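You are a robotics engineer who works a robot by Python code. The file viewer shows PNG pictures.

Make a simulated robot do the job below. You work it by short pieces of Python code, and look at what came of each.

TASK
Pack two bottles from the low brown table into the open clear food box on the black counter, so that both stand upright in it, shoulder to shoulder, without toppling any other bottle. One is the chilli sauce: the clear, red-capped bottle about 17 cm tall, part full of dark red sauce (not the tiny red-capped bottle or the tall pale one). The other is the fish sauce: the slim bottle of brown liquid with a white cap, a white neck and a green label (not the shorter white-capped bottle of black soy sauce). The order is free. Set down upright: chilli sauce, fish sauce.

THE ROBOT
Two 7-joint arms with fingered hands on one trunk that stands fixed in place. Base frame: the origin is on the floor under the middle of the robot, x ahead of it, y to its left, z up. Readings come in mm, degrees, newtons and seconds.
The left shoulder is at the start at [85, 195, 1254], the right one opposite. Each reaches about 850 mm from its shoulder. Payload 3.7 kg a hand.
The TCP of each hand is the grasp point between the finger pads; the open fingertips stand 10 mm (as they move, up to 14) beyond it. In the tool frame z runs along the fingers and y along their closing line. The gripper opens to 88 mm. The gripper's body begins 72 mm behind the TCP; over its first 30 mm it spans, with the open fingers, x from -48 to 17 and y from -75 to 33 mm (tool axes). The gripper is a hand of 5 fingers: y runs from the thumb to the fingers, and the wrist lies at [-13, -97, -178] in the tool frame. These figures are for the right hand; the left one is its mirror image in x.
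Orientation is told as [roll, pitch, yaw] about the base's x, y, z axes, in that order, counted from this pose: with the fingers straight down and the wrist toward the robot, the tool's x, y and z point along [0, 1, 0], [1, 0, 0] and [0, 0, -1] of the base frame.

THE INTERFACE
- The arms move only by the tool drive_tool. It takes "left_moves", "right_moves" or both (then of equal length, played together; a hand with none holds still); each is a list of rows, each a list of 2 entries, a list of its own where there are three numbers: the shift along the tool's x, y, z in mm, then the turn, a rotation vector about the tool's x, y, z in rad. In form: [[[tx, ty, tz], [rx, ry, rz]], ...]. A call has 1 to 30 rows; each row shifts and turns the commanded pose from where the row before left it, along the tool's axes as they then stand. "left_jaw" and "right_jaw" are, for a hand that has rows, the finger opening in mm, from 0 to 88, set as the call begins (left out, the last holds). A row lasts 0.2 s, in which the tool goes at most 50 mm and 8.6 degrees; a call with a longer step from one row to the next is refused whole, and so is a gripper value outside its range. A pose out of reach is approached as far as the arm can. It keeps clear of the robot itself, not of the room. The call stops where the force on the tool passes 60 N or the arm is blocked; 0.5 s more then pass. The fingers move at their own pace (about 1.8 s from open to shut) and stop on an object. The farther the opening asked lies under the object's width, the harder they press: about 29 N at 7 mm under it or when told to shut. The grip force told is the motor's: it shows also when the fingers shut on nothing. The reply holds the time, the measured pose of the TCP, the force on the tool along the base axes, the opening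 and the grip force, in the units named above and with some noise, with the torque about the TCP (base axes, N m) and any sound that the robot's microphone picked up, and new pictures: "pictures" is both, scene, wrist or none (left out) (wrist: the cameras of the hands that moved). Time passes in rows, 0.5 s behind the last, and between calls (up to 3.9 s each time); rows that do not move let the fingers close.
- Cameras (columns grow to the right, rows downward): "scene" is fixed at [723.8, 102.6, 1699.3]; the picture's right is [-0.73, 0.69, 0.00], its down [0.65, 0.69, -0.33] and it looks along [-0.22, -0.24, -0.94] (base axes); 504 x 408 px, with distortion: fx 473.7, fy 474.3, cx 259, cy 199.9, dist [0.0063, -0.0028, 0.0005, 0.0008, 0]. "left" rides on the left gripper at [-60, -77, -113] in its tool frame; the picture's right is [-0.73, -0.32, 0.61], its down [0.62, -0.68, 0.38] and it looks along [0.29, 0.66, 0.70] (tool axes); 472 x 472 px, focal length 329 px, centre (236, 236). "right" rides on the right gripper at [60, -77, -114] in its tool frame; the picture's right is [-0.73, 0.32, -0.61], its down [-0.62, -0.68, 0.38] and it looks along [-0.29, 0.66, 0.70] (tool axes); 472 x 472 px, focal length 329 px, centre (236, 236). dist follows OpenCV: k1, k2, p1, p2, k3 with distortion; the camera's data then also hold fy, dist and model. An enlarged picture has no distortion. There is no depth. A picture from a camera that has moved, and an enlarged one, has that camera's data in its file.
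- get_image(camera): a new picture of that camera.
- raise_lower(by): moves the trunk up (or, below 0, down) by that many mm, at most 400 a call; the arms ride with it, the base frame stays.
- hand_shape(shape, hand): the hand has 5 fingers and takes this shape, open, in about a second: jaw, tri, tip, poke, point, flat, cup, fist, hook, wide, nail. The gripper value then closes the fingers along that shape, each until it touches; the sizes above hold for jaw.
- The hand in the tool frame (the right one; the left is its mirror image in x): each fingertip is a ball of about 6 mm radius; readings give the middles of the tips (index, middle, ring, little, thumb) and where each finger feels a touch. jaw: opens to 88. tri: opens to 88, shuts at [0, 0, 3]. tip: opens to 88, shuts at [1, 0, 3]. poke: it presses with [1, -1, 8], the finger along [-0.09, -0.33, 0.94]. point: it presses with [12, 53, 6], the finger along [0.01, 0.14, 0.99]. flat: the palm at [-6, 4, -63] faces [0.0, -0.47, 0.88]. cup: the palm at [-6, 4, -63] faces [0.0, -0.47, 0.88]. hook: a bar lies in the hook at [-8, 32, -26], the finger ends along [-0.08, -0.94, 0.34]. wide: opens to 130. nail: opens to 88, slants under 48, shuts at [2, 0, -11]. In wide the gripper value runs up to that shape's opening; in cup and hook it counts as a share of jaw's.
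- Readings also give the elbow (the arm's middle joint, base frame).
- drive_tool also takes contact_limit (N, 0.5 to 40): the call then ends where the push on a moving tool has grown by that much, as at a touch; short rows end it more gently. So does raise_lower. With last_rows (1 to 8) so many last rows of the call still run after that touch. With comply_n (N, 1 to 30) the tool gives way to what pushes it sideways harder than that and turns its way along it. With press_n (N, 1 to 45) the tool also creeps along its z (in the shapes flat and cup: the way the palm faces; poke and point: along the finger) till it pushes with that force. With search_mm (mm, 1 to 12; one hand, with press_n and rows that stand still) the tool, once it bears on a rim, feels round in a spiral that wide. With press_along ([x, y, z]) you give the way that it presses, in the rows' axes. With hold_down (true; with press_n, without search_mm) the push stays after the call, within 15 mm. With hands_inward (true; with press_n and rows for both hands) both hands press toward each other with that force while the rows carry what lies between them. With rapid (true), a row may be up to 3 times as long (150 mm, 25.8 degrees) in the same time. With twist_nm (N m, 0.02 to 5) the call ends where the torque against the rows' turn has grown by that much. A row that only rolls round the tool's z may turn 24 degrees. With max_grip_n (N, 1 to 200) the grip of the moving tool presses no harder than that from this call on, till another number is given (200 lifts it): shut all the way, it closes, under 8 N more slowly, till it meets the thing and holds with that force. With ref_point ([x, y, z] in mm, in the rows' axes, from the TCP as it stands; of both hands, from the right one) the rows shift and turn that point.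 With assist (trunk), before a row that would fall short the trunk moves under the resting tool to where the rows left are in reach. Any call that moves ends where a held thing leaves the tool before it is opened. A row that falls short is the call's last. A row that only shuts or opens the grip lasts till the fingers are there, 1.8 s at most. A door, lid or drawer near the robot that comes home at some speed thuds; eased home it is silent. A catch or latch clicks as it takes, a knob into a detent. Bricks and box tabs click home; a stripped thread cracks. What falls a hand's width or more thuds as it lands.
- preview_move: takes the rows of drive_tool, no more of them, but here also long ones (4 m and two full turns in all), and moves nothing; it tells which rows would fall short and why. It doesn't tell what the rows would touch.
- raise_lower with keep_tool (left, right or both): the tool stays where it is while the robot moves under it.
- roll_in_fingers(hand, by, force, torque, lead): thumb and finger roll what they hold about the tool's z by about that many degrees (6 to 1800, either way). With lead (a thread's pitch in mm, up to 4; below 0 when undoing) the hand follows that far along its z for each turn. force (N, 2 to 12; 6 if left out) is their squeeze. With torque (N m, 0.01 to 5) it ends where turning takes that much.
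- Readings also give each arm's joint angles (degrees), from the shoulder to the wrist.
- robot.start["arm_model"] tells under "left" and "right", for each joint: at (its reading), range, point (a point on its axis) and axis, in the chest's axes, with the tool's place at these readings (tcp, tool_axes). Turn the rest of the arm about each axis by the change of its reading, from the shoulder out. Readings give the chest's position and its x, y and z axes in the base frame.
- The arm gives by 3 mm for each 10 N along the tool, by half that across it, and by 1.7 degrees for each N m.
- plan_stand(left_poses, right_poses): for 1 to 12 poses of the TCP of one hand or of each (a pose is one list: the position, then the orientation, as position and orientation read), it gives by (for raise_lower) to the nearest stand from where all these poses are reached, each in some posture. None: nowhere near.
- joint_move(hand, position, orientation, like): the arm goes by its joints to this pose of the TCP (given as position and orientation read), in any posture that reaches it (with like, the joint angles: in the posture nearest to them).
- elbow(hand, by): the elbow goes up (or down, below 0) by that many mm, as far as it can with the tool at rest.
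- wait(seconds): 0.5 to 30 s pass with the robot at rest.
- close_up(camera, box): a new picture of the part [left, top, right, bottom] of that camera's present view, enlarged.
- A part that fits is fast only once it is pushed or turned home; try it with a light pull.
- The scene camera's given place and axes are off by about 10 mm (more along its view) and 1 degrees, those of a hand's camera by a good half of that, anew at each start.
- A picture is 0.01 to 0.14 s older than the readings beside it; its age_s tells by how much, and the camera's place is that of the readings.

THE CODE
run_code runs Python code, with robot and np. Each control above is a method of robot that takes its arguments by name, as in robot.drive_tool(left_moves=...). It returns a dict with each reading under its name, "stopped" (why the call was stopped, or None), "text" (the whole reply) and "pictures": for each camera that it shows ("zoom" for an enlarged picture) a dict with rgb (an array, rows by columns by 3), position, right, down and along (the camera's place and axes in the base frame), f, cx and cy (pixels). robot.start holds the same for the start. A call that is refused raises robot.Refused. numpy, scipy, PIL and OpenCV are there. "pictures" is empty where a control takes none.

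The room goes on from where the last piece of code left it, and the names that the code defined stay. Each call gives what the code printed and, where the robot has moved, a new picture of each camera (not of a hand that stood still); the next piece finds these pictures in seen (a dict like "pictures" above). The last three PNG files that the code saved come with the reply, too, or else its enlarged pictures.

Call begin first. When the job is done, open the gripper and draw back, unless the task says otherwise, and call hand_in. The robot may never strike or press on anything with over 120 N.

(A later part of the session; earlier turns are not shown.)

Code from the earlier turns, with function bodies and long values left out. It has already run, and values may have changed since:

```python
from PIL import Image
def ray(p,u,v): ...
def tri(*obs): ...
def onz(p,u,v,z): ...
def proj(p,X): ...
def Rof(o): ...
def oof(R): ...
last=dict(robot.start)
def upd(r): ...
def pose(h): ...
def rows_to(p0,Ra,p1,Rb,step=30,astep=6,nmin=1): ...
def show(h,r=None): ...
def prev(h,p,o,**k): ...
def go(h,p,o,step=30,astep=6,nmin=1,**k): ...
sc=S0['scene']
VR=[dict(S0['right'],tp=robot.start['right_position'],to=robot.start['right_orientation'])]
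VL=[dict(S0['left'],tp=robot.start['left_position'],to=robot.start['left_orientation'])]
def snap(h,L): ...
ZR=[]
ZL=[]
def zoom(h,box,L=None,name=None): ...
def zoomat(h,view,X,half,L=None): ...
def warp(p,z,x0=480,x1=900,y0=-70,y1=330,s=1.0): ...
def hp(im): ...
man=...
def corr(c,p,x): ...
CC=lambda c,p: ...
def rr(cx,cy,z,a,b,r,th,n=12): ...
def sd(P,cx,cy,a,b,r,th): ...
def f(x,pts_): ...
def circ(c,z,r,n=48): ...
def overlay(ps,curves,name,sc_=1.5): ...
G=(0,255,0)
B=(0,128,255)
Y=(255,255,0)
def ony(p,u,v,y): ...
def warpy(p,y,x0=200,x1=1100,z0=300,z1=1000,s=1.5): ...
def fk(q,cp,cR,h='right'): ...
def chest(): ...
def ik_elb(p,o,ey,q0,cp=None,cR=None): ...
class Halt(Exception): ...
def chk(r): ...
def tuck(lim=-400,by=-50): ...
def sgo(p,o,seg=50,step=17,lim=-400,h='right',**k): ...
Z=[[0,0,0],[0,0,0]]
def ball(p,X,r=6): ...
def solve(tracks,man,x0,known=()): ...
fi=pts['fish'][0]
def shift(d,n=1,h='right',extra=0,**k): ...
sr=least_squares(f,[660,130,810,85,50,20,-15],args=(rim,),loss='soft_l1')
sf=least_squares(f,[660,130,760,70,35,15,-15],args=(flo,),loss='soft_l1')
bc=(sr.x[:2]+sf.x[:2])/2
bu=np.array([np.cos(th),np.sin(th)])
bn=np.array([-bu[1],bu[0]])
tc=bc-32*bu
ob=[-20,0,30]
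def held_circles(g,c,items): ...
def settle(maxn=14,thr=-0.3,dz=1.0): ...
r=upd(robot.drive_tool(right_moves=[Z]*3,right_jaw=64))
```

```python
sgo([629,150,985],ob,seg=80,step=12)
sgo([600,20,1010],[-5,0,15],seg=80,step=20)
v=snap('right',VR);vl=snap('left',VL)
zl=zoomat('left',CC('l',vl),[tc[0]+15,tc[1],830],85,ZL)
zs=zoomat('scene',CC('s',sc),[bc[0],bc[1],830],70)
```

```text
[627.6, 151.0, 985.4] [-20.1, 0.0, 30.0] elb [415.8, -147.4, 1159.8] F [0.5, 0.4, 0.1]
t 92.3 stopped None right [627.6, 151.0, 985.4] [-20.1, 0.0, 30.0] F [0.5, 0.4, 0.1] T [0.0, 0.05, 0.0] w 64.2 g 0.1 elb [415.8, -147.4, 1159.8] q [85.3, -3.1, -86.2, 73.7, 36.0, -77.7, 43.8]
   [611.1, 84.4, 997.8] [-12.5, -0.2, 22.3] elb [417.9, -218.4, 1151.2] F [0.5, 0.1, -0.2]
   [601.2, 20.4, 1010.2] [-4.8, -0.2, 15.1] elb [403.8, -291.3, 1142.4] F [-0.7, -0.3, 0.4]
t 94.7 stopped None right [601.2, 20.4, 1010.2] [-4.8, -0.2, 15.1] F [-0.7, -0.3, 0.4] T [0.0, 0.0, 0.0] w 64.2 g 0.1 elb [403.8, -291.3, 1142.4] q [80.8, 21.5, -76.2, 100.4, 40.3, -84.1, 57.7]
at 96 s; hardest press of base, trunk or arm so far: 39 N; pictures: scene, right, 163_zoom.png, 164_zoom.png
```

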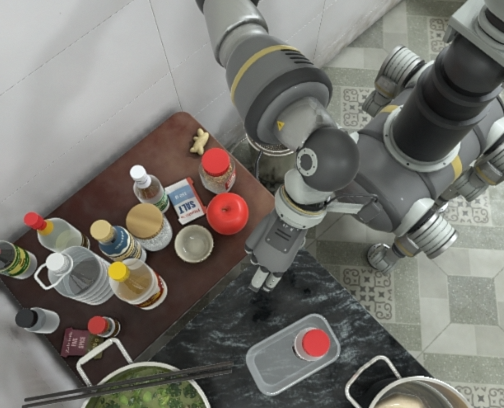

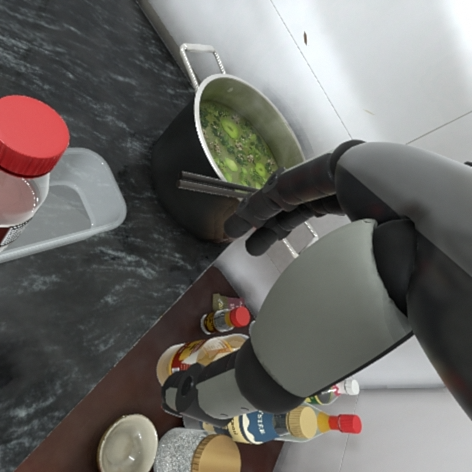

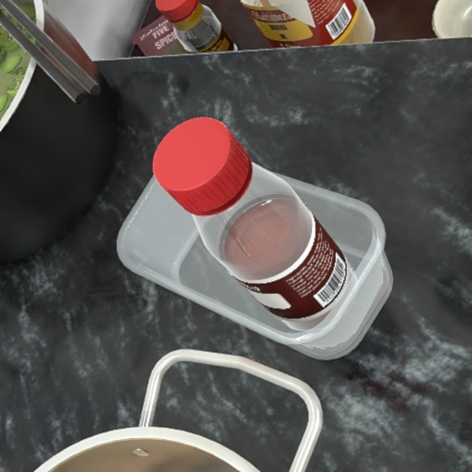

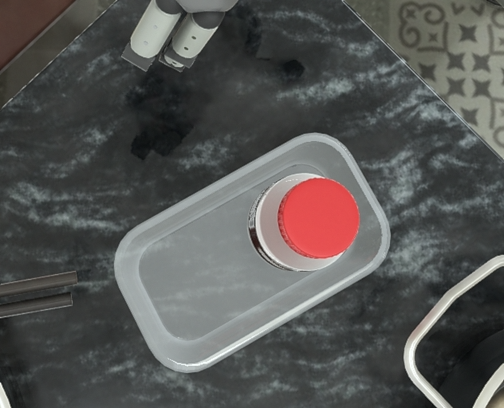

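```python
c1,e=tri((CC('l',zl),192,153),(CC('s',zs),321,216));print(c1,e,(c1[:2]-bc)@bu,(c1[:2]-bc)@bn)
cur=[(circ(c1,c1[2],19.5),G),(circ(c1,c1[2]-71,27),B),(circ(c1,c1[2]-166,26.5),Y),(rr(*sr.x),(255,0,0)),(rr(*sf.x),(255,0,255))]
overlay([CC('l',zl),CC('s',zs)],cur,'o.png')
sgo([610,-110,980],[0,0,0],seg=50,step=20,lim=-330)
```

```text
[630.4 145.2 923.8] [0.7, 0.7] -32.3962850284649 -2.027706023534064
   [605.6, -24.0, 998.4] [-3.5, 0.0, 10.0] elb [387.7, -324.9, 1139.6] F [0.3, 0.9, 0.1]
   [608.1, -64.8, 991.4] [-1.6, -0.4, 4.9] elb [371.5, -357.5, 1132.9] F [-0.8, 0.1, 0.7]
 tuck -> [360.4, -340.0, 1093.1]
   [609.0, -111.1, 979.3] [0.1, 0.0, 0.0] elb [339.6, -367.8, 1086.6] F [0.1, -0.2, 0.2]
t 99.5 stopped None right [609.0, -111.1, 979.3] [0.1, 0.0, 0.0] F [0.1, -0.2, 0.2] T [-0.01, 0.02, -0.04] w 64.2 g 0.0 elb [339.6, -367.8, 1086.6] q [64.1, 35.8, -58.9, 106.9, 33.9, -85.6, 56.9]
at 100 s; hardest press of base, trunk or arm so far: 39 N; pictures: scene, right, o.png
```

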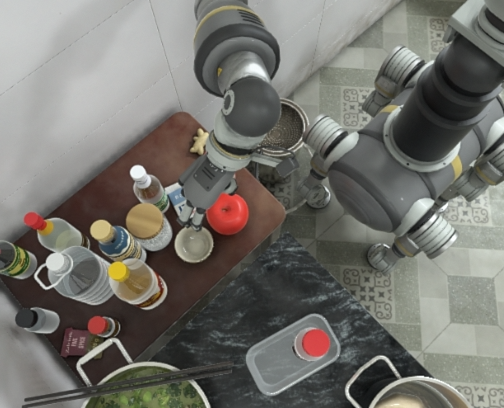

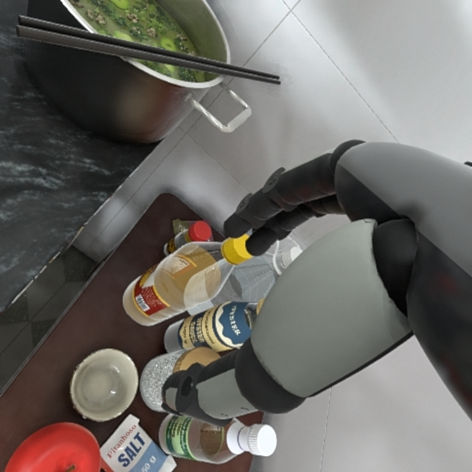

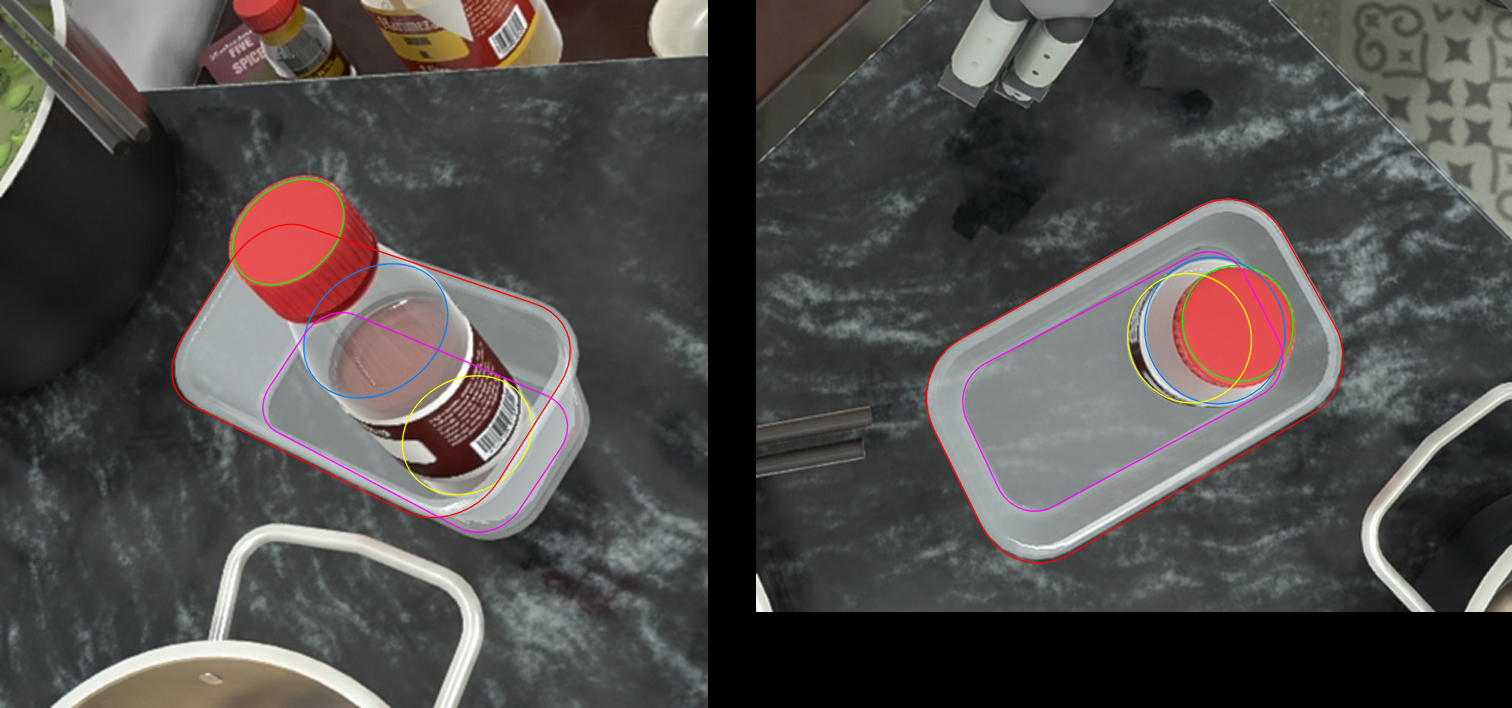

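```python
tuck(-300,-110)
of=[0,0,0]
sgo([625,-260,880],of,seg=50,step=17,lim=-370)
v=snap('right',VR);zoomat('right',CC('r',v),fi,50,ZR)
sgo([635.5,-347.3,800],of,seg=50,step=17,lim=-380)
v=snap('right',VR);zoomat('right',CC('r',v),fi,80,ZR)
```

```text
tuck -> [299.5, -262.6, 981.6]
   [613.8, -147.6, 954.8] [0.1, 0.0, 0.1] elb [283.9, -282.5, 977.2] F [0.5, 0.6, 0.3]
   [617.7, -185.7, 930.5] [0.1, 0.0, 0.0] elb [265.3, -304.6, 969.9] F [-0.5, -0.1, 0.1]
   [619.9, -221.1, 903.8] [0.1, 0.0, 0.0] elb [249.1, -322.9, 966.3] F [0.5, -0.3, -0.2]
   [624.5, -260.3, 880.3] [-0.5, 0.0, 0.0] elb [238.5, -334.8, 972.0] F [0.7, 0.2, 0.0]
t 105.4 stopped None right [624.5, -260.3, 880.3] [-0.5, 0.0, 0.0] F [0.7, 0.2, 0.0] T [-0.02, -0.02, -0.02] w 64.2 g 0.0 elb [238.5, -334.8, 972.0] q [31.6, 26.7, -13.9, 96.1, 21.6, -75.7, 15.3]
   [628.7, -291.7, 854.1] [0.2, 0.1, -0.1] elb [233.1, -349.2, 972.2] F [-0.2, -1.2, -0.4]
   [633.3, -318.0, 826.0] [-0.4, -0.2, 0.1] elb [228.5, -351.9, 975.4] F [-0.5, 0.2, -0.7]
   [633.2, -346.6, 800.8] [-0.1, 0.2, 0.2] elb [228.2, -356.5, 976.5] F [0.3, 0.5, 0.4]
t 109.0 stopped None right [633.2, -346.6, 800.8] [-0.1, 0.2, 0.2] F [0.3, 0.5, 0.4] T [0.03, 0.01, -0.04] w 64.2 g 0.1 elb [228.2, -356.5, 976.5] q [30.2, 30.4, -10.8, 77.6, 30.2, -58.3, 3.1]
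at 110 s; hardest press of base, trunk or arm so far: 39 N; pictures: scene, right, 178_zoom.png, 184_zoom.png
```

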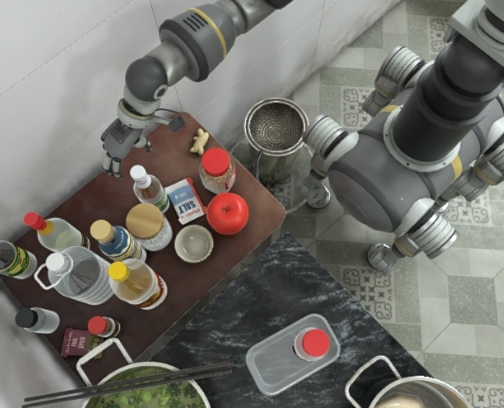

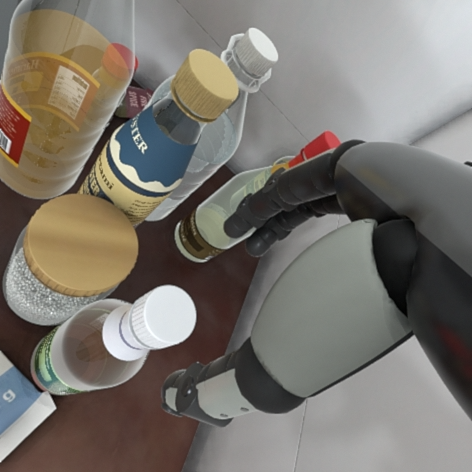

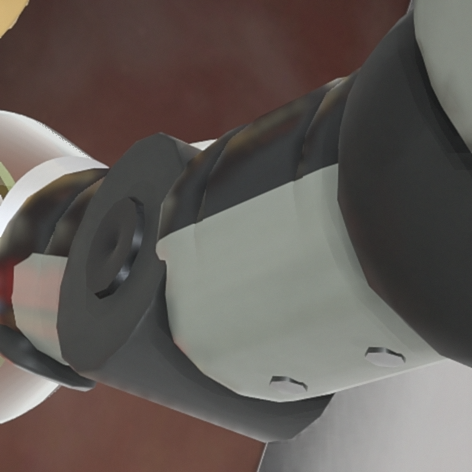

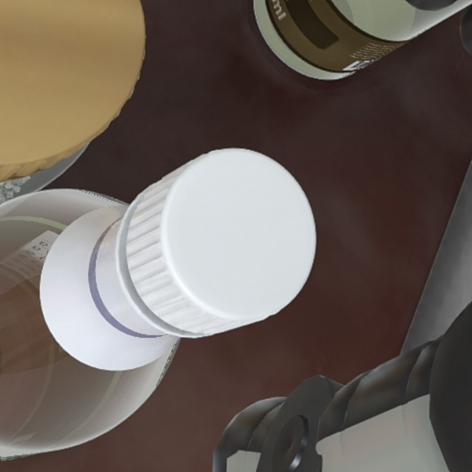

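```python
man['fish'].append(('r',ZR[-1],(239,235)))
fi,e=tri(*[(CC(c,p),*uv) for c,p,uv in man['fish']]);print(fi,e, onz(CC('r',ZR[-1]),239,235,fi[2]))
cur=[(circ(fi,fi[2],15),G),(circ(fi,fi[2]-20,15.5),G),(circ(fi,fi[2]-48,19),B),(circ(fi,650,31),B),(circ(fi,535,30),Y)]
overlay([CC('r',ZR[-1]),CC('r',v)],cur,'o.png')
```

```text
[ 635.4 -347.3  753.3] [0.2, 1.1, 1.8, 0.3, 1.2, 0.6] [ 636.1 -347.4  753.3]
at 110 s; hardest press of base, trunk or arm so far: 39 N; pictures: o.png
```

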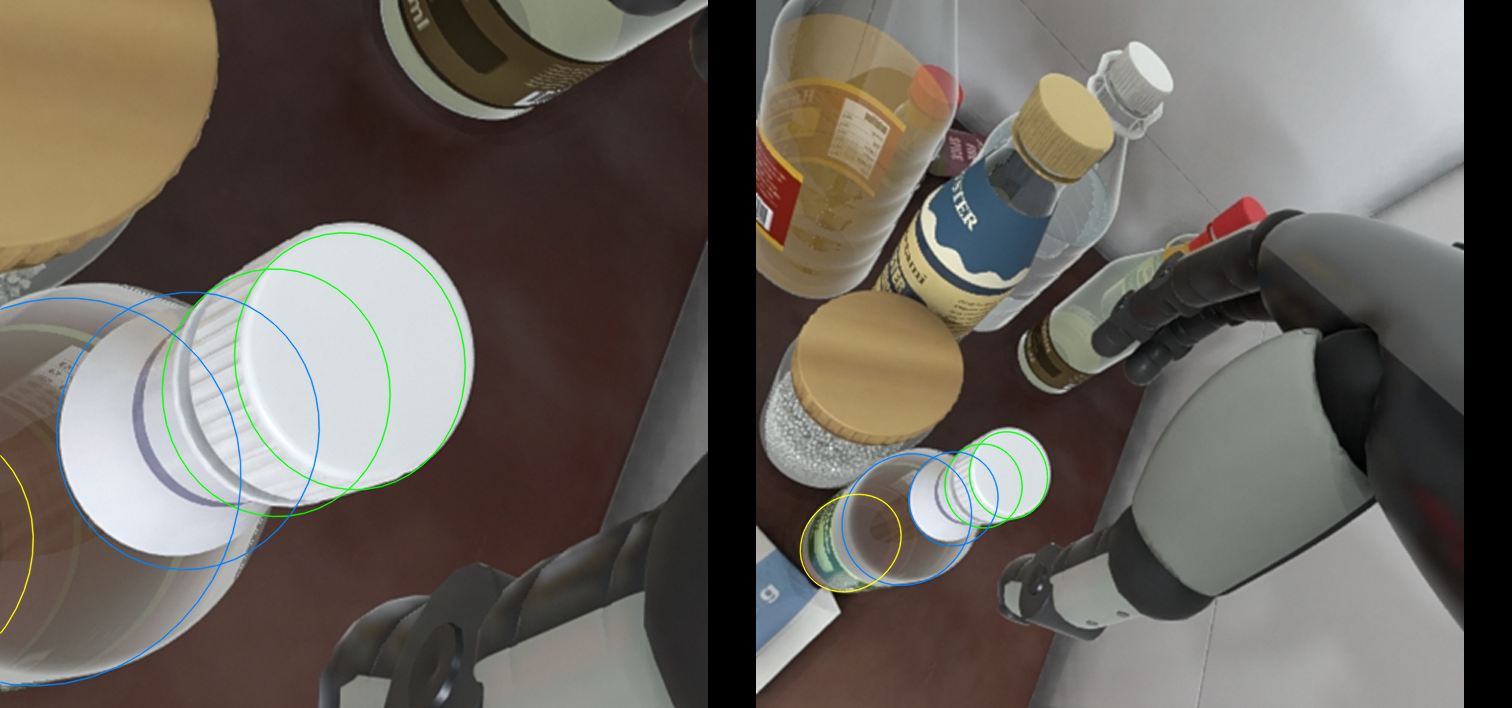

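```python
r=upd(robot.drive_tool(right_moves=[Z],right_jaw=56));chk(r)
sgo([636.3,-347.2,744.5],of,seg=35,step=8,contact_limit=3,lim=-400)
r=upd(robot.drive_tool(right_moves=[Z],right_jaw=38));chk(r);show('right');print(r['right_fingertips'])
v=snap('right',VR);zoom('right',[120,190,330,400],ZR)
tp,Rt=pose('right');v=CC('r',ZR[-1])
cur=[(ball(v,tp+Rt@np.array(last['right_fingertips'][i])),G) for i in (0,1,4)]+[(circ(fi,fi[2],15),G),(circ(fi,fi[2]-19,15.5),G),(circ(fi,fi[2]-11,15.5),Y)]
overlay([v],cur,'o.png')
```

```text
[636.3, -347.0, 772.6] [0.0, 0.1, -0.5] elb [232.3, -347.5, 971.5] F [0.0, 0.1, 0.2]
   [635.3, -346.7, 744.8] [-0.2, 0.2, 0.1] elb [231.8, -344.9, 970.6] F [0.5, -0.3, -0.6]
t 113.8 stopped None right [635.3, -346.7, 744.8] [-0.2, 0.2, 0.1] F [0.5, -0.3, -0.6] T [0.01, -0.03, -0.02] w 57.7 g 0.1 elb [231.8, -344.9, 970.6] q [30.7, 27.5, -12.2, 67.0, 30.2, -49.1, -0.7]
t 115.1 stopped None right [635.4, -346.5, 744.9] [-0.2, 0.2, 0.1] F [-0.7, -0.2, 0.5] T [0.01, 0.0, 0.04] w 37.6 g 0.1 elb [231.8, -344.9, 970.6] q [30.7, 27.4, -12.2, 67.1, 30.2, -49.1, -0.7]
[[6.2, 24.0, 2.5], [-7.8, 24.8, 2.0], [-21.7, -5.5, -47.5], [-31.8, -6.4, -51.7], [0.6, -25.7, 3.2]]
at 116 s; hardest press of base, trunk or arm so far: 39 N; pictures: scene, right, o.png
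```

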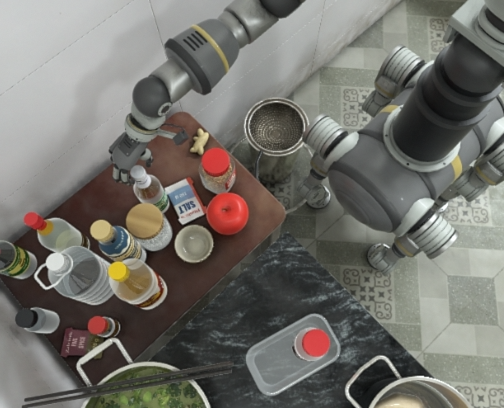

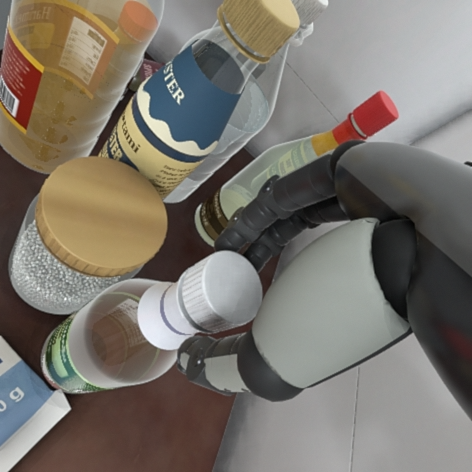

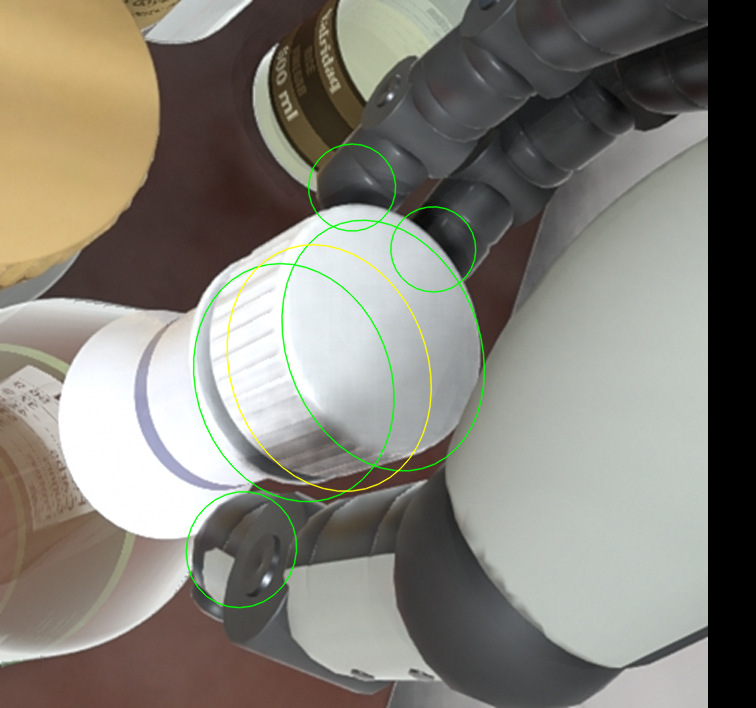

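```python
chk(shift([1.5,0.7,-0.5]))
r=upd(robot.drive_tool(right_moves=[Z,Z,Z],right_jaw=0,max_grip_n=24));chk(r)
r=upd(robot.wait(seconds=0.8));show('right');print(r['right_mean force'],r['right_touch'],r['right_fingertips'])
grasp_fi=pose('right');g0=snap('right',VR)
```

```text
t 116.1 stopped None right [636.9, -348.2, 743.9] [-0.2, 0.2, 0.1] F [0.8, 0.4, 0.2] T [0.01, 0.01, 0.0] w 37.6 g 0.1 elb [233.8, -341.1, 970.9] q [30.9, 27.3, -12.3, 66.7, 30.1, -48.9, -0.7]
t 118.4 stopped None right [637.2, -348.0, 743.7] [-0.2, 0.2, 0.1] F [-0.6, 0.2, -0.3] T [-0.01, -0.01, -0.03] w 18.5 g 24.5 elb [234.5, -341.7, 971.7] q [30.9, 27.2, -12.3, 66.6, 30.1, -48.9, -0.7]
[0.21, 0.19, 0.25] [[8.2, 12.9, 3.6], [-7.0, 14.0, 2.8], None, None, [-0.1, -13.7, 2.9]] [[9.3, 15.4, 4.1], [-8.3, 17.4, 3.3], [-20.5, -5.3, -54.1], [-31.4, -6.0, -58.1], [-0.5, -17.1, 1.8]]
at 119 s; hardest press of base, trunk or arm so far: 39 N; pictures: scene, right
```

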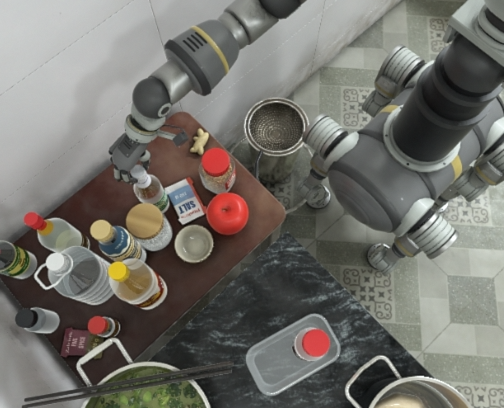

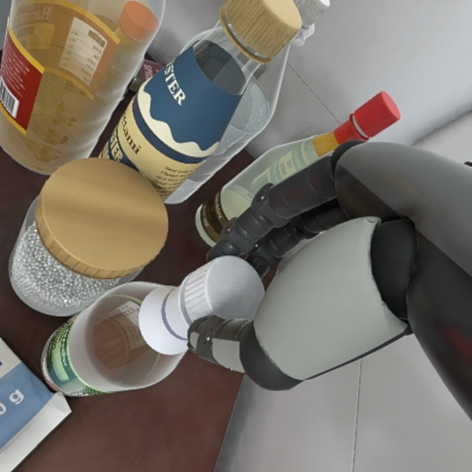

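```python
r=shift([-1,-3,25],n=7);chk(r)
r=upd(robot.wait(seconds=1));print(r['right_mean force'],r['right_touch'],r['right_gripper_width'])
g1=snap('right',VR)
Image.fromarray(np.hstack([g0['rgb'][220:420,0:300],g1['rgb'][220:420,0:300]])).resize((1500,500)).save('o.png')
```

```text
t 121.3 stopped None right [636.0, -347.9, 768.2] [-0.2, 0.2, 0.1] F [0.7, -0.1, -3.2] T [0.01, -0.04, 0.03] w 18.6 g 24.2 elb [230.6, -348.2, 973.7] q [30.5, 28.8, -11.6, 71.5, 30.2, -53.0, 0.9]
[-0.05, 0.14, -3.16] [[7.0, 13.1, 4.2], [-7.3, 14.2, 3.0], None, None, [-0.3, -14.0, 2.3]] 18.6
at 123 s; hardest press of base, trunk or arm so far: 39 N; pictures: scene, right, o.png
```

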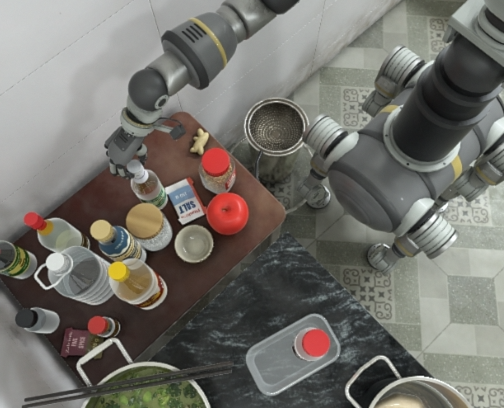

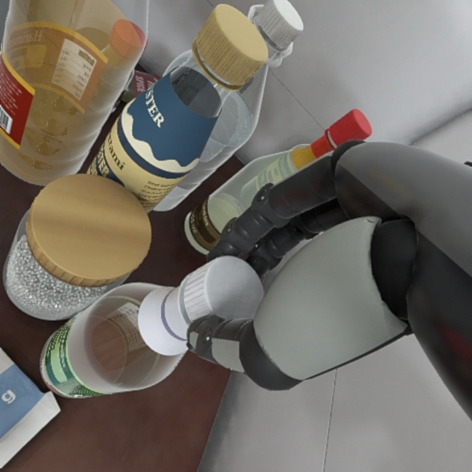

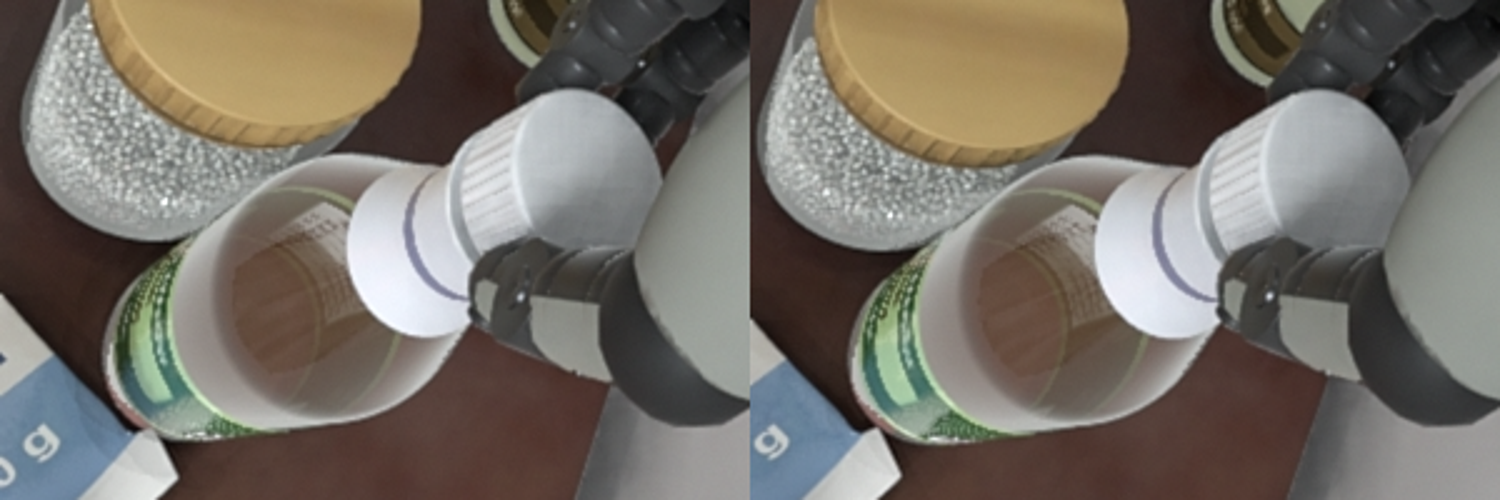

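```python
for a,b in (((81,99),(73,300)),((96,90),(77,278))):
    X,e=tri((CC('l',zl),*a),(CC('s',zs),*b));print(X,e,(X[:2]-bc)@bu,(X[:2]-bc)@bn)
sgo([628,-356,900],of,seg=45,step=10,lim=-385)
sgo([630,-290,1000],of,seg=45,step=12,lim=-385)
```

```text
[754.9  83.8 878.8] [1.0, 1.0] 104.49416131785503 -24.9575889860437
[745.7  77.2 878.6] [0.7, 0.7] 97.59822787701343 -33.914592160979
   [632.4, -351.0, 813.6] [-0.1, 0.2, 0.1] elb [225.2, -362.6, 981.9] F [0.1, -0.7, -3.3]
   [629.2, -356.1, 855.8] [-0.2, 0.2, 0.1] elb [228.5, -376.1, 987.7] F [0.3, 0.4, -3.9]
   [627.7, -355.4, 900.3] [0.3, -0.1, 0.1] elb [234.5, -386.1, 995.9] F [-0.5, 1.2, -3.1]
t 130.9 stopped None right [627.7, -355.4, 900.3] [0.3, -0.1, 0.1] F [-0.5, 1.2, -3.1] T [0.02, 0.0, -0.04] w 18.5 g 24.2 elb [234.5, -386.1, 995.9] q [32.5, 35.7, -7.8, 90.4, 34.1, -72.2, 6.9]
 tuck -> [254.5, -300.0, 962.4]
   [628.8, -332.4, 933.5] [0.1, 0.2, 0.1] elb [266.8, -299.1, 965.9] F [-0.1, 0.1, -3.5]
   [629.2, -310.7, 966.0] [0.1, 0.1, 0.1] elb [277.8, -290.7, 972.6] F [-0.2, -0.8, -2.2]
   [630.2, -291.2, 1001.3] [0.1, 0.2, 0.1] elb [296.9, -278.6, 982.8] F [0.3, 0.0, -3.4]
t 136.0 stopped None right [630.2, -291.2, 1001.3] [0.1, 0.2, 0.1] F [0.3, 0.0, -3.4] T [0.01, -0.01, 0.03] w 18.9 g 23.8 elb [296.9, -278.6, 982.8] q [41.9, 14.5, 5.8, 100.7, 15.0, -98.0, -2.9]
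at 136 s; hardest press of base, trunk or arm so far: 39 N; pictures: scene, right
```

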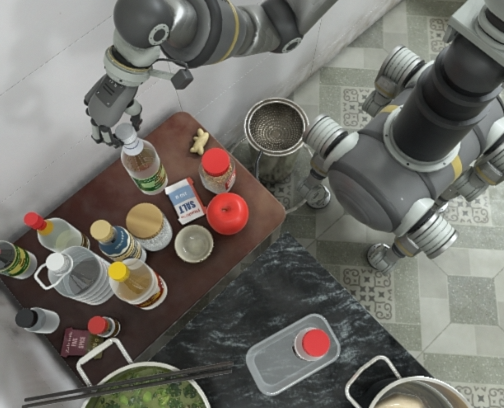

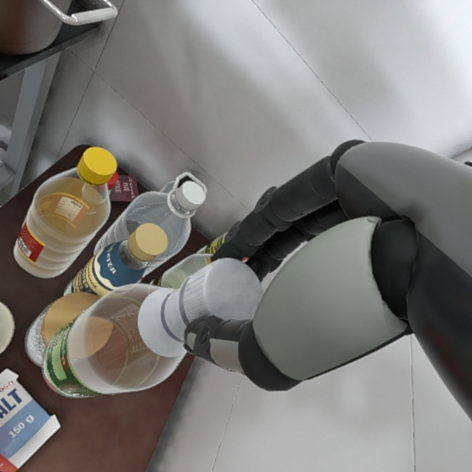

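```python
ob=[0,0,15]
A=bc+42*bu-140*bn;Bp=bc+42*bu-20*bn;print(A,Bp)
sgo([640,-170,1065],[0,0,5],seg=50,step=12,lim=-385)
sgo([A[0],A[1],1068],ob,seg=60,step=12,lim=-390)
prev('right',[Bp[0],Bp[1],1068],ob)
v=snap('right',VR);vl=snap('left',VL)
zl=zoomat('left',CC('l',vl),[A[0],A[1]+50,900],95,ZL)
zs=zoomat('scene',CC('s',sc),[A[0],A[1]+60,900],95)
fitems=[(753,15,G),(705,19,B),(650,31,B),(536,30,Y)]
cur=held_circles(grasp_fi,fi,fitems);print([c.mean(0) for c,_ in cur])
overlay([CC('l',zl),CC('s',zs),CC('r',v)],cur,'o.png')
```

```text
[661.9  -8.4] [696.5 106.5]
   [633.4, -250.2, 1021.6] [0.2, -0.2, 1.2] elb [308.5, -270.7, 989.7] F [0.5, 0.2, -3.1]
   [636.8, -209.9, 1045.0] [0.2, -0.2, 3.5] elb [324.2, -268.5, 1005.0] F [0.5, -0.4, -4.5]
   [639.6, -170.8, 1064.1] [-0.3, 0.3, 5.2] elb [341.3, -259.5, 1018.4] F [0.5, -0.2, -3.2]
t 139.8 stopped None right [639.6, -170.8, 1064.1] [-0.3, 0.3, 5.2] F [0.5, -0.2, -3.2] T [0.04, 0.01, 0.02] w 18.1 g 24.2 elb [341.3, -259.5, 1018.4] q [52.3, 11.6, -11.3, 102.1, 16.1, -105.5, 10.3]
   [647.8, -116.2, 1065.3] [-0.1, 0.2, 8.3] elb [357.1, -257.4, 1039.7] F [0.2, -0.2, -4.1]
   [654.2, -63.3, 1067.2] [-0.1, 0.0, 11.6] elb [369.6, -251.9, 1057.4] F [1.0, -0.4, -3.3]
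   [660.2, -7.8, 1067.0] [0.0, -0.2, 15.2] elb [388.4, -242.7, 1087.7] F [-0.1, 0.3, -4.1]
t 144.2 stopped None right [660.2, -7.8, 1067.0] [0.0, -0.2, 15.2] F [-0.1, 0.3, -4.1] T [-0.01, 0.03, 0.02] w 18.1 g 24.4 elb [388.4, -242.7, 1087.7] q [68.1, 11.3, -42.2, 89.3, 30.6, -93.1, 30.1]
every row is in reach
right fingertips at the last pose, as now bent (base frame): [[711.0, 117.0, 1064.0], [716.0, 104.0, 1065.0], [700.0, 85.0, 1123.0], [701.0, 75.0, 1127.0], [679.0, 101.0, 1065.0]]
[array([ 658.8,   -7.9, 1076.2]), array([ 659.1,   -7.7, 1028.2]), array([659.5,  -7.4, 973.2]), array([660. ,  -6.8, 859.2])]
at 145 s; hardest press of base, trunk or arm so far: 39 N; pictures: scene, right, o.png
```

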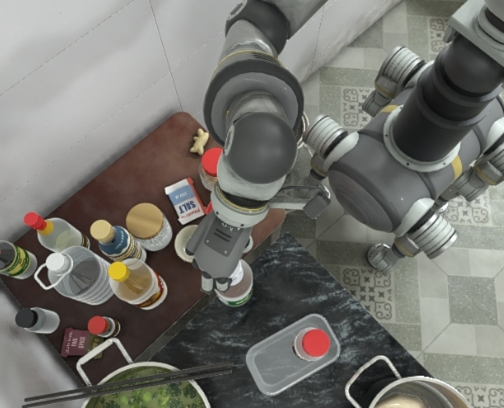

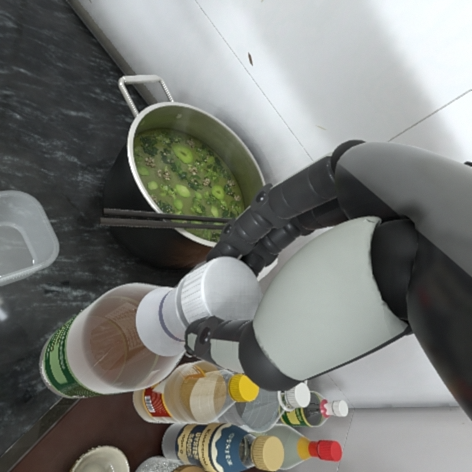

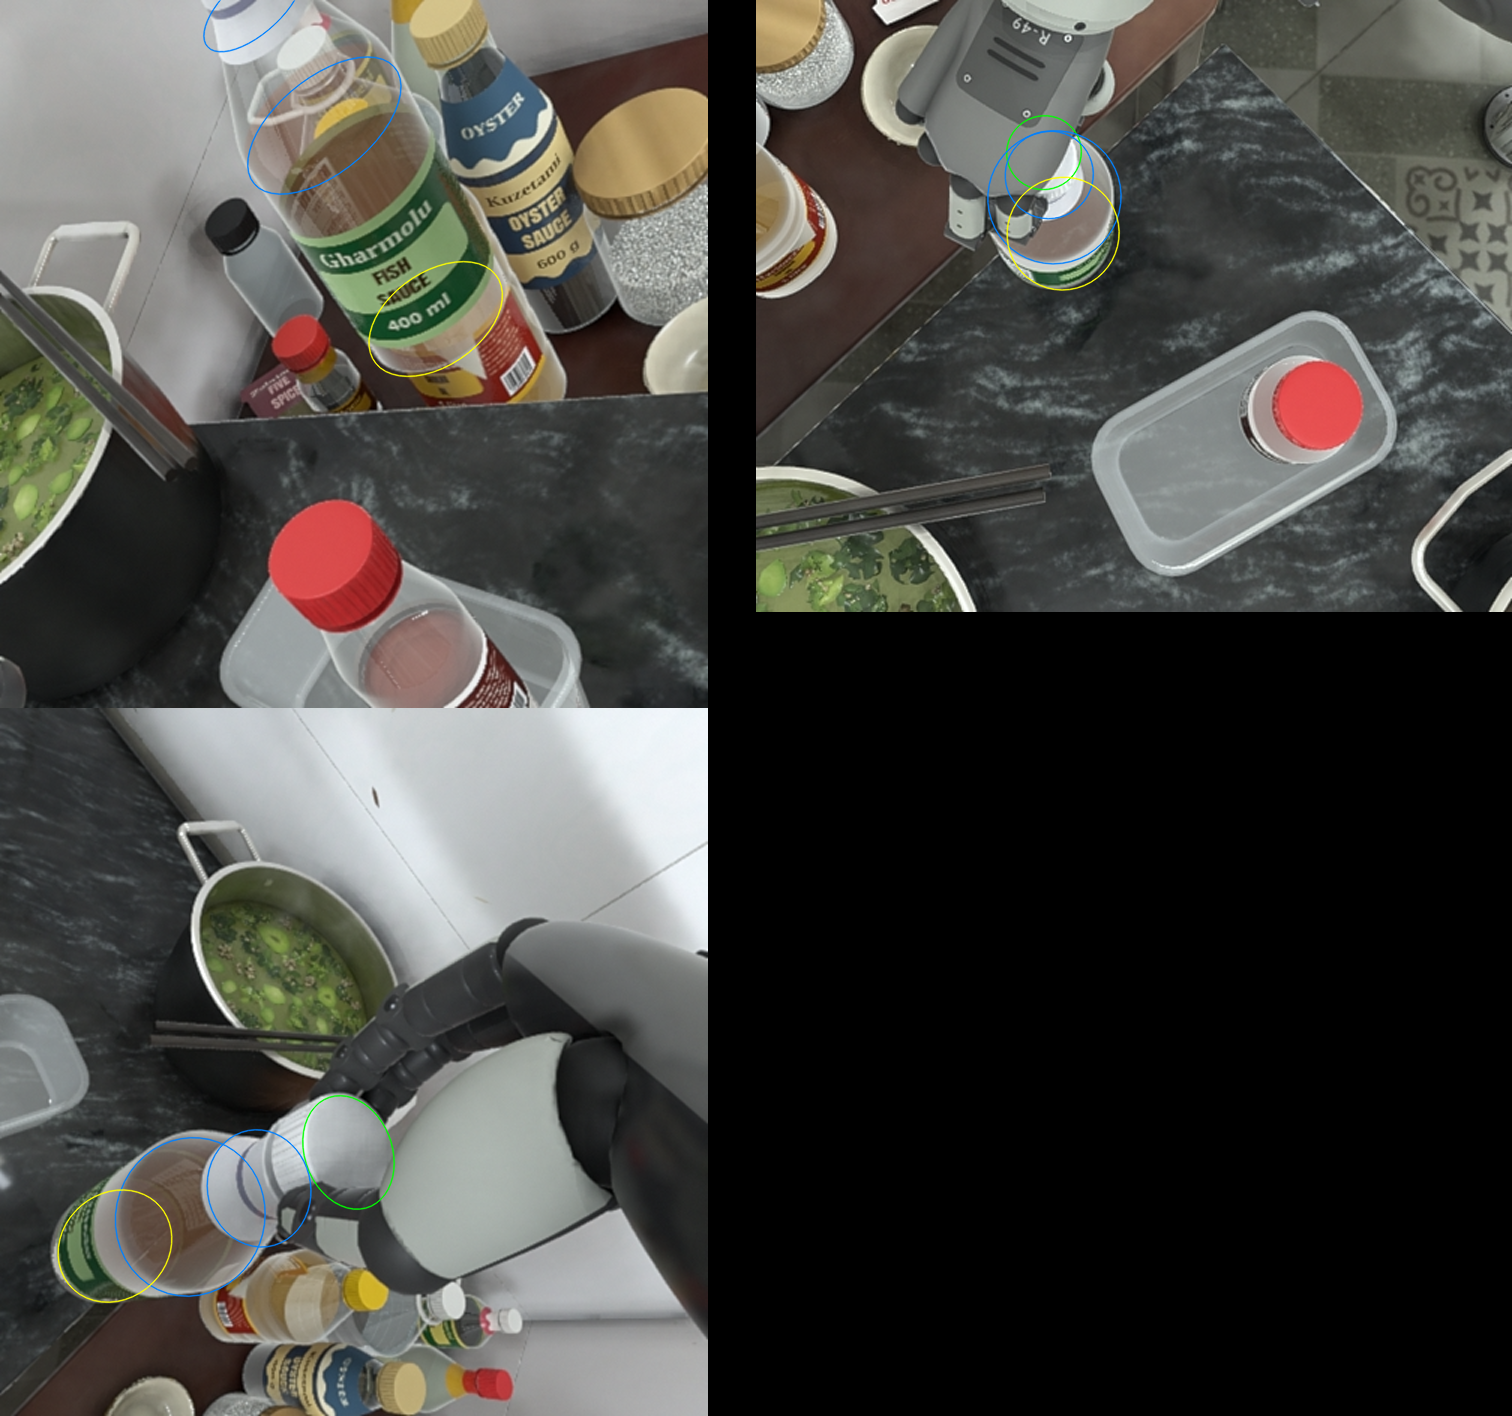

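```python
sgo([Bp[0],Bp[1],1068],ob,seg=60,step=8,contact_limit=4)
P=bc+35*bu-1*bn
sgo([P[0],P[1],1045],ob,seg=60,step=6,contact_limit=4)
def look(items=fitems,zc=860,half=95):
    global v,vl,zl,zs
    v=snap('right',VR);vl=snap('left',VL)
    zl=zoomat('left',CC('l',vl),[bc[0]+10,bc[1],zc],half,ZL)
    zs=zoomat('scene',CC('s',sc),[bc[0],bc[1],830],70)
    cur=held_circles(grasp_fi,fi,items)
    for c,_ in cur:
        m=c[:-1].mean(0);print(m,'u,n',round((m[:2]-bc)@bu,1),round((m[:2]-bc)@bn,1))
    cur+=[(rr(*sr.x),(255,0,0)),(rr(*sf.x),(255,0,255))]
    overlay([CC('l',zl),CC('s',zs),CC('r',v)],cur,'o.png')
look()
```

```text
[674.6, 28.7, 1067.1] [0.0, -0.2, 15.2] elb [403.1, -215.5, 1105.1] F [-0.4, 0.0, -3.6]
   [683.8, 69.8, 1067.8] [0.0, -0.2, 15.2] elb [409.1, -179.2, 1120.3] F [-0.7, -0.5, -3.2]
   [695.5, 105.7, 1069.5] [-0.4, 0.5, 15.2] elb [415.7, -152.1, 1149.3] F [0.1, -0.1, -4.5]
t 151.4 stopped None right [695.5, 105.7, 1069.5] [-0.4, 0.5, 15.2] F [0.1, -0.1, -4.5] T [0.02, 0.01, 0.0] w 18.1 g 24.1 elb [415.7, -152.1, 1149.3] q [80.8, -3.1, -54.5, 63.9, 32.9, -82.6, 36.0]
   [695.8, 126.8, 1043.7] [0.2, 0.2, 14.9] elb [420.5, -150.6, 1167.7] F [1.1, 0.3, -4.6]
t 153.1 stopped None right [695.8, 126.8, 1043.7] [0.2, 0.2, 14.9] F [1.1, 0.3, -4.6] T [0.02, -0.01, 0.04] w 18.0 g 24.2 elb [420.5, -150.6, 1167.7] q [84.8, -2.9, -66.8, 60.2, 40.7, -75.1, 43.1]
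[ 693.7  126.8 1053.1] u,n 33.6 -1.4
[ 693.6  127.1 1005.1] u,n 33.4 -1.1
[693.6 127.5 950.1] u,n 33.2 -0.8
[693.3 128.2 836.1] u,n 32.8 -0.1
at 154 s; hardest press of base, trunk or arm so far: 39 N; pictures: scene, right, o.png
```

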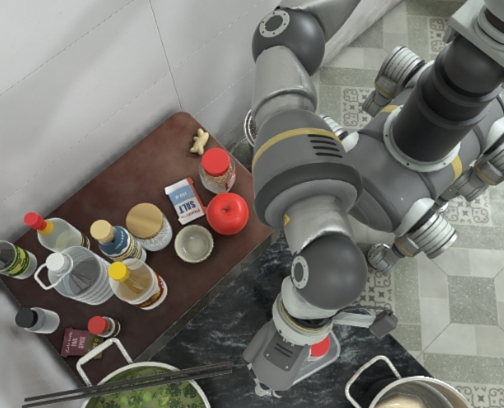

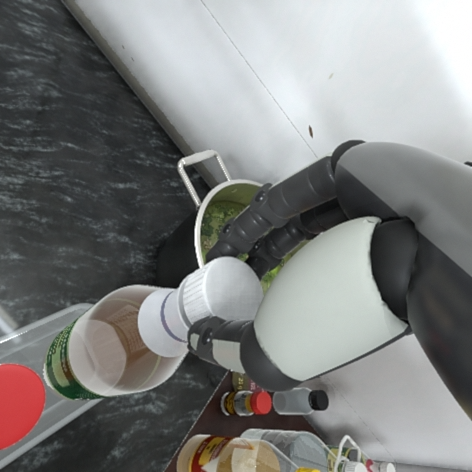

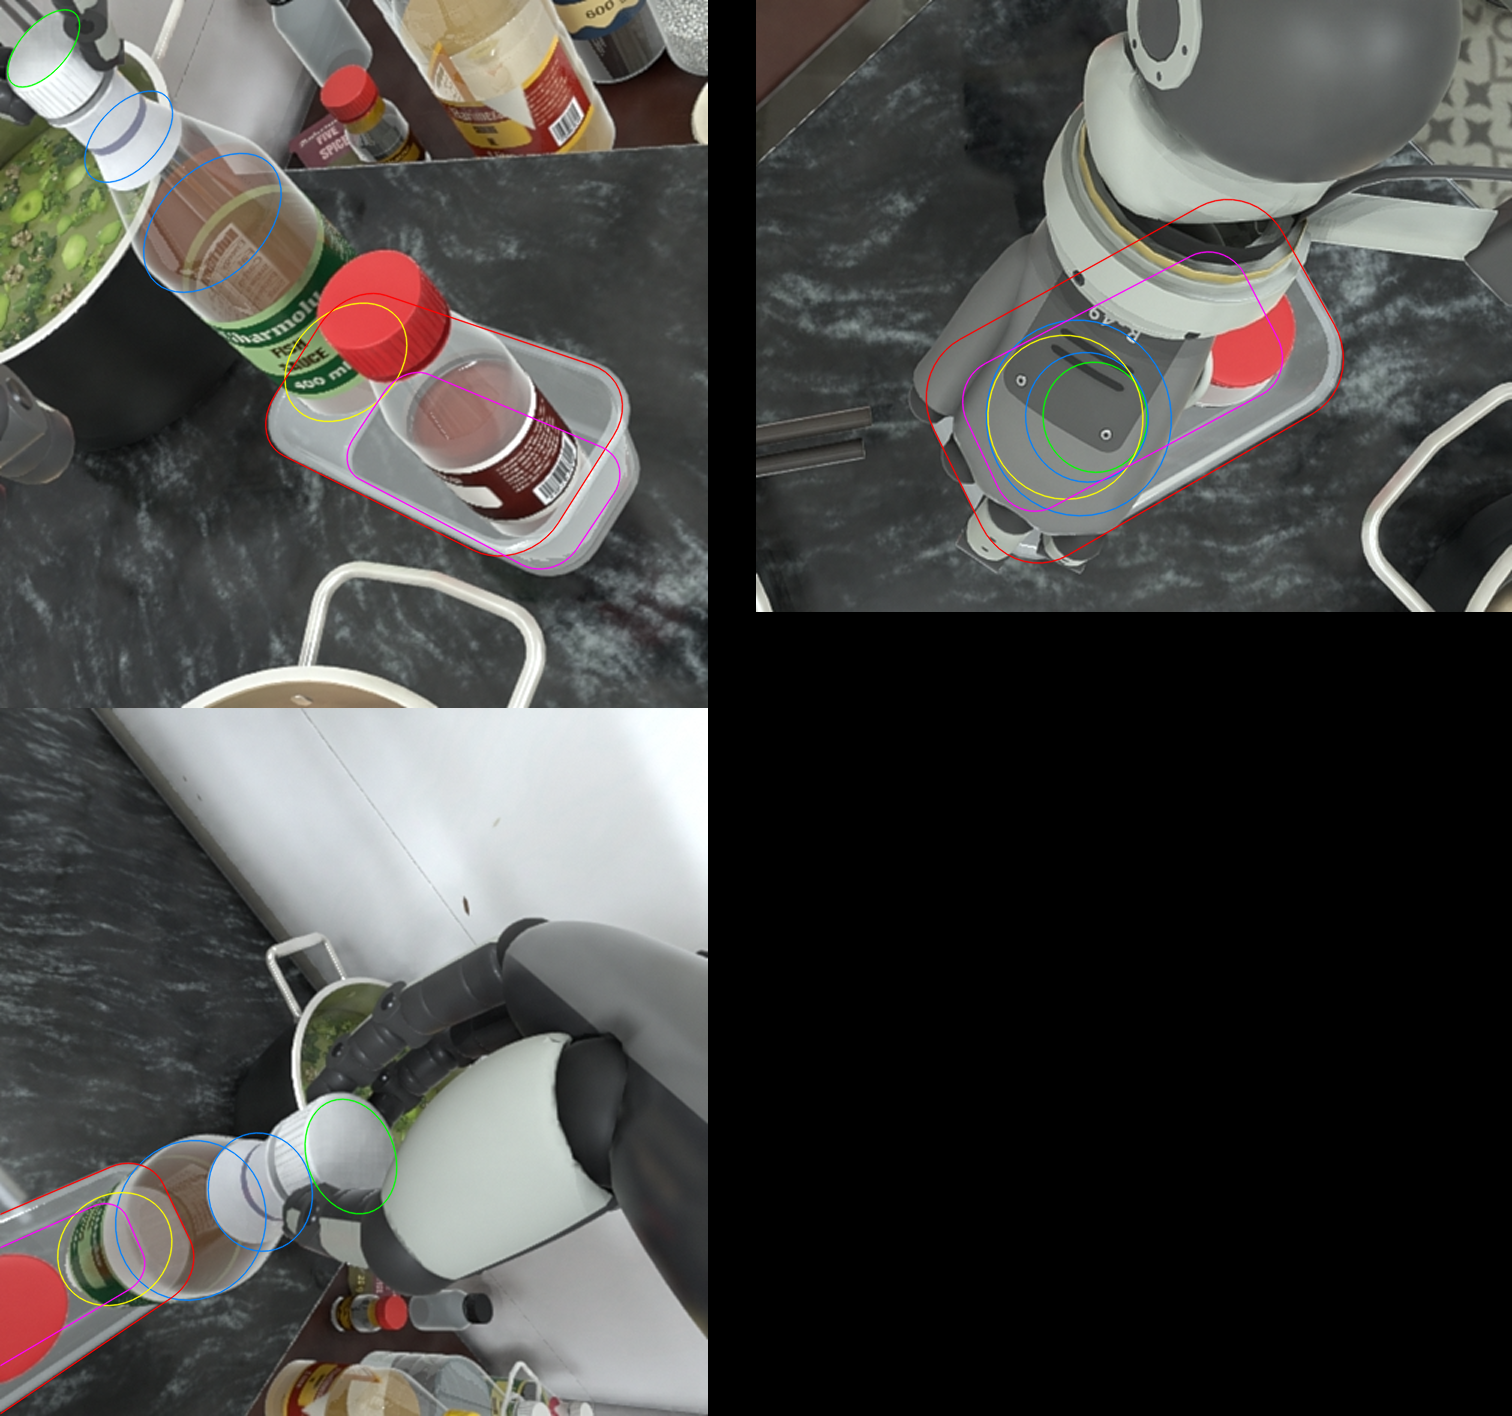

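```python
sgo([695.3,126.8,978],ob,seg=35,step=6,contact_limit=3)
r=upd(robot.wait(seconds=1));print(r['right_mean force'])
look(zc=840,half=85)
```

```text
[696.7, 127.2, 1009.4] [0.4, -0.2, 14.8] elb [419.1, -158.5, 1165.7] F [0.5, 1.0, -3.9]
   [695.1, 127.3, 979.8] [-0.4, 0.0, 14.9] elb [415.8, -155.8, 1155.6] F [1.0, 0.0, -2.9]
t 157.6 stopped None right [695.1, 127.3, 979.8] [-0.4, 0.0, 14.9] F [1.0, 0.0, -2.9] T [0.0, 0.0, 0.0] w 18.1 g 23.8 elb [415.8, -155.8, 1155.6] q [83.4, -1.8, -77.5, 58.5, 43.2, -66.5, 48.3]
[-0.04, -0.19, -3.66]
[693.  127.7 989. ] u,n 32.6 -0.8
[693.2 127.5 941. ] u,n 32.8 -0.8
[693.4 127.4 886. ] u,n 33.1 -0.9
[693.9 127.1 772. ] u,n 33.6 -1.0
at 160 s; hardest press of base, trunk or arm so far: 39 N; pictures: scene, right, o.png
```

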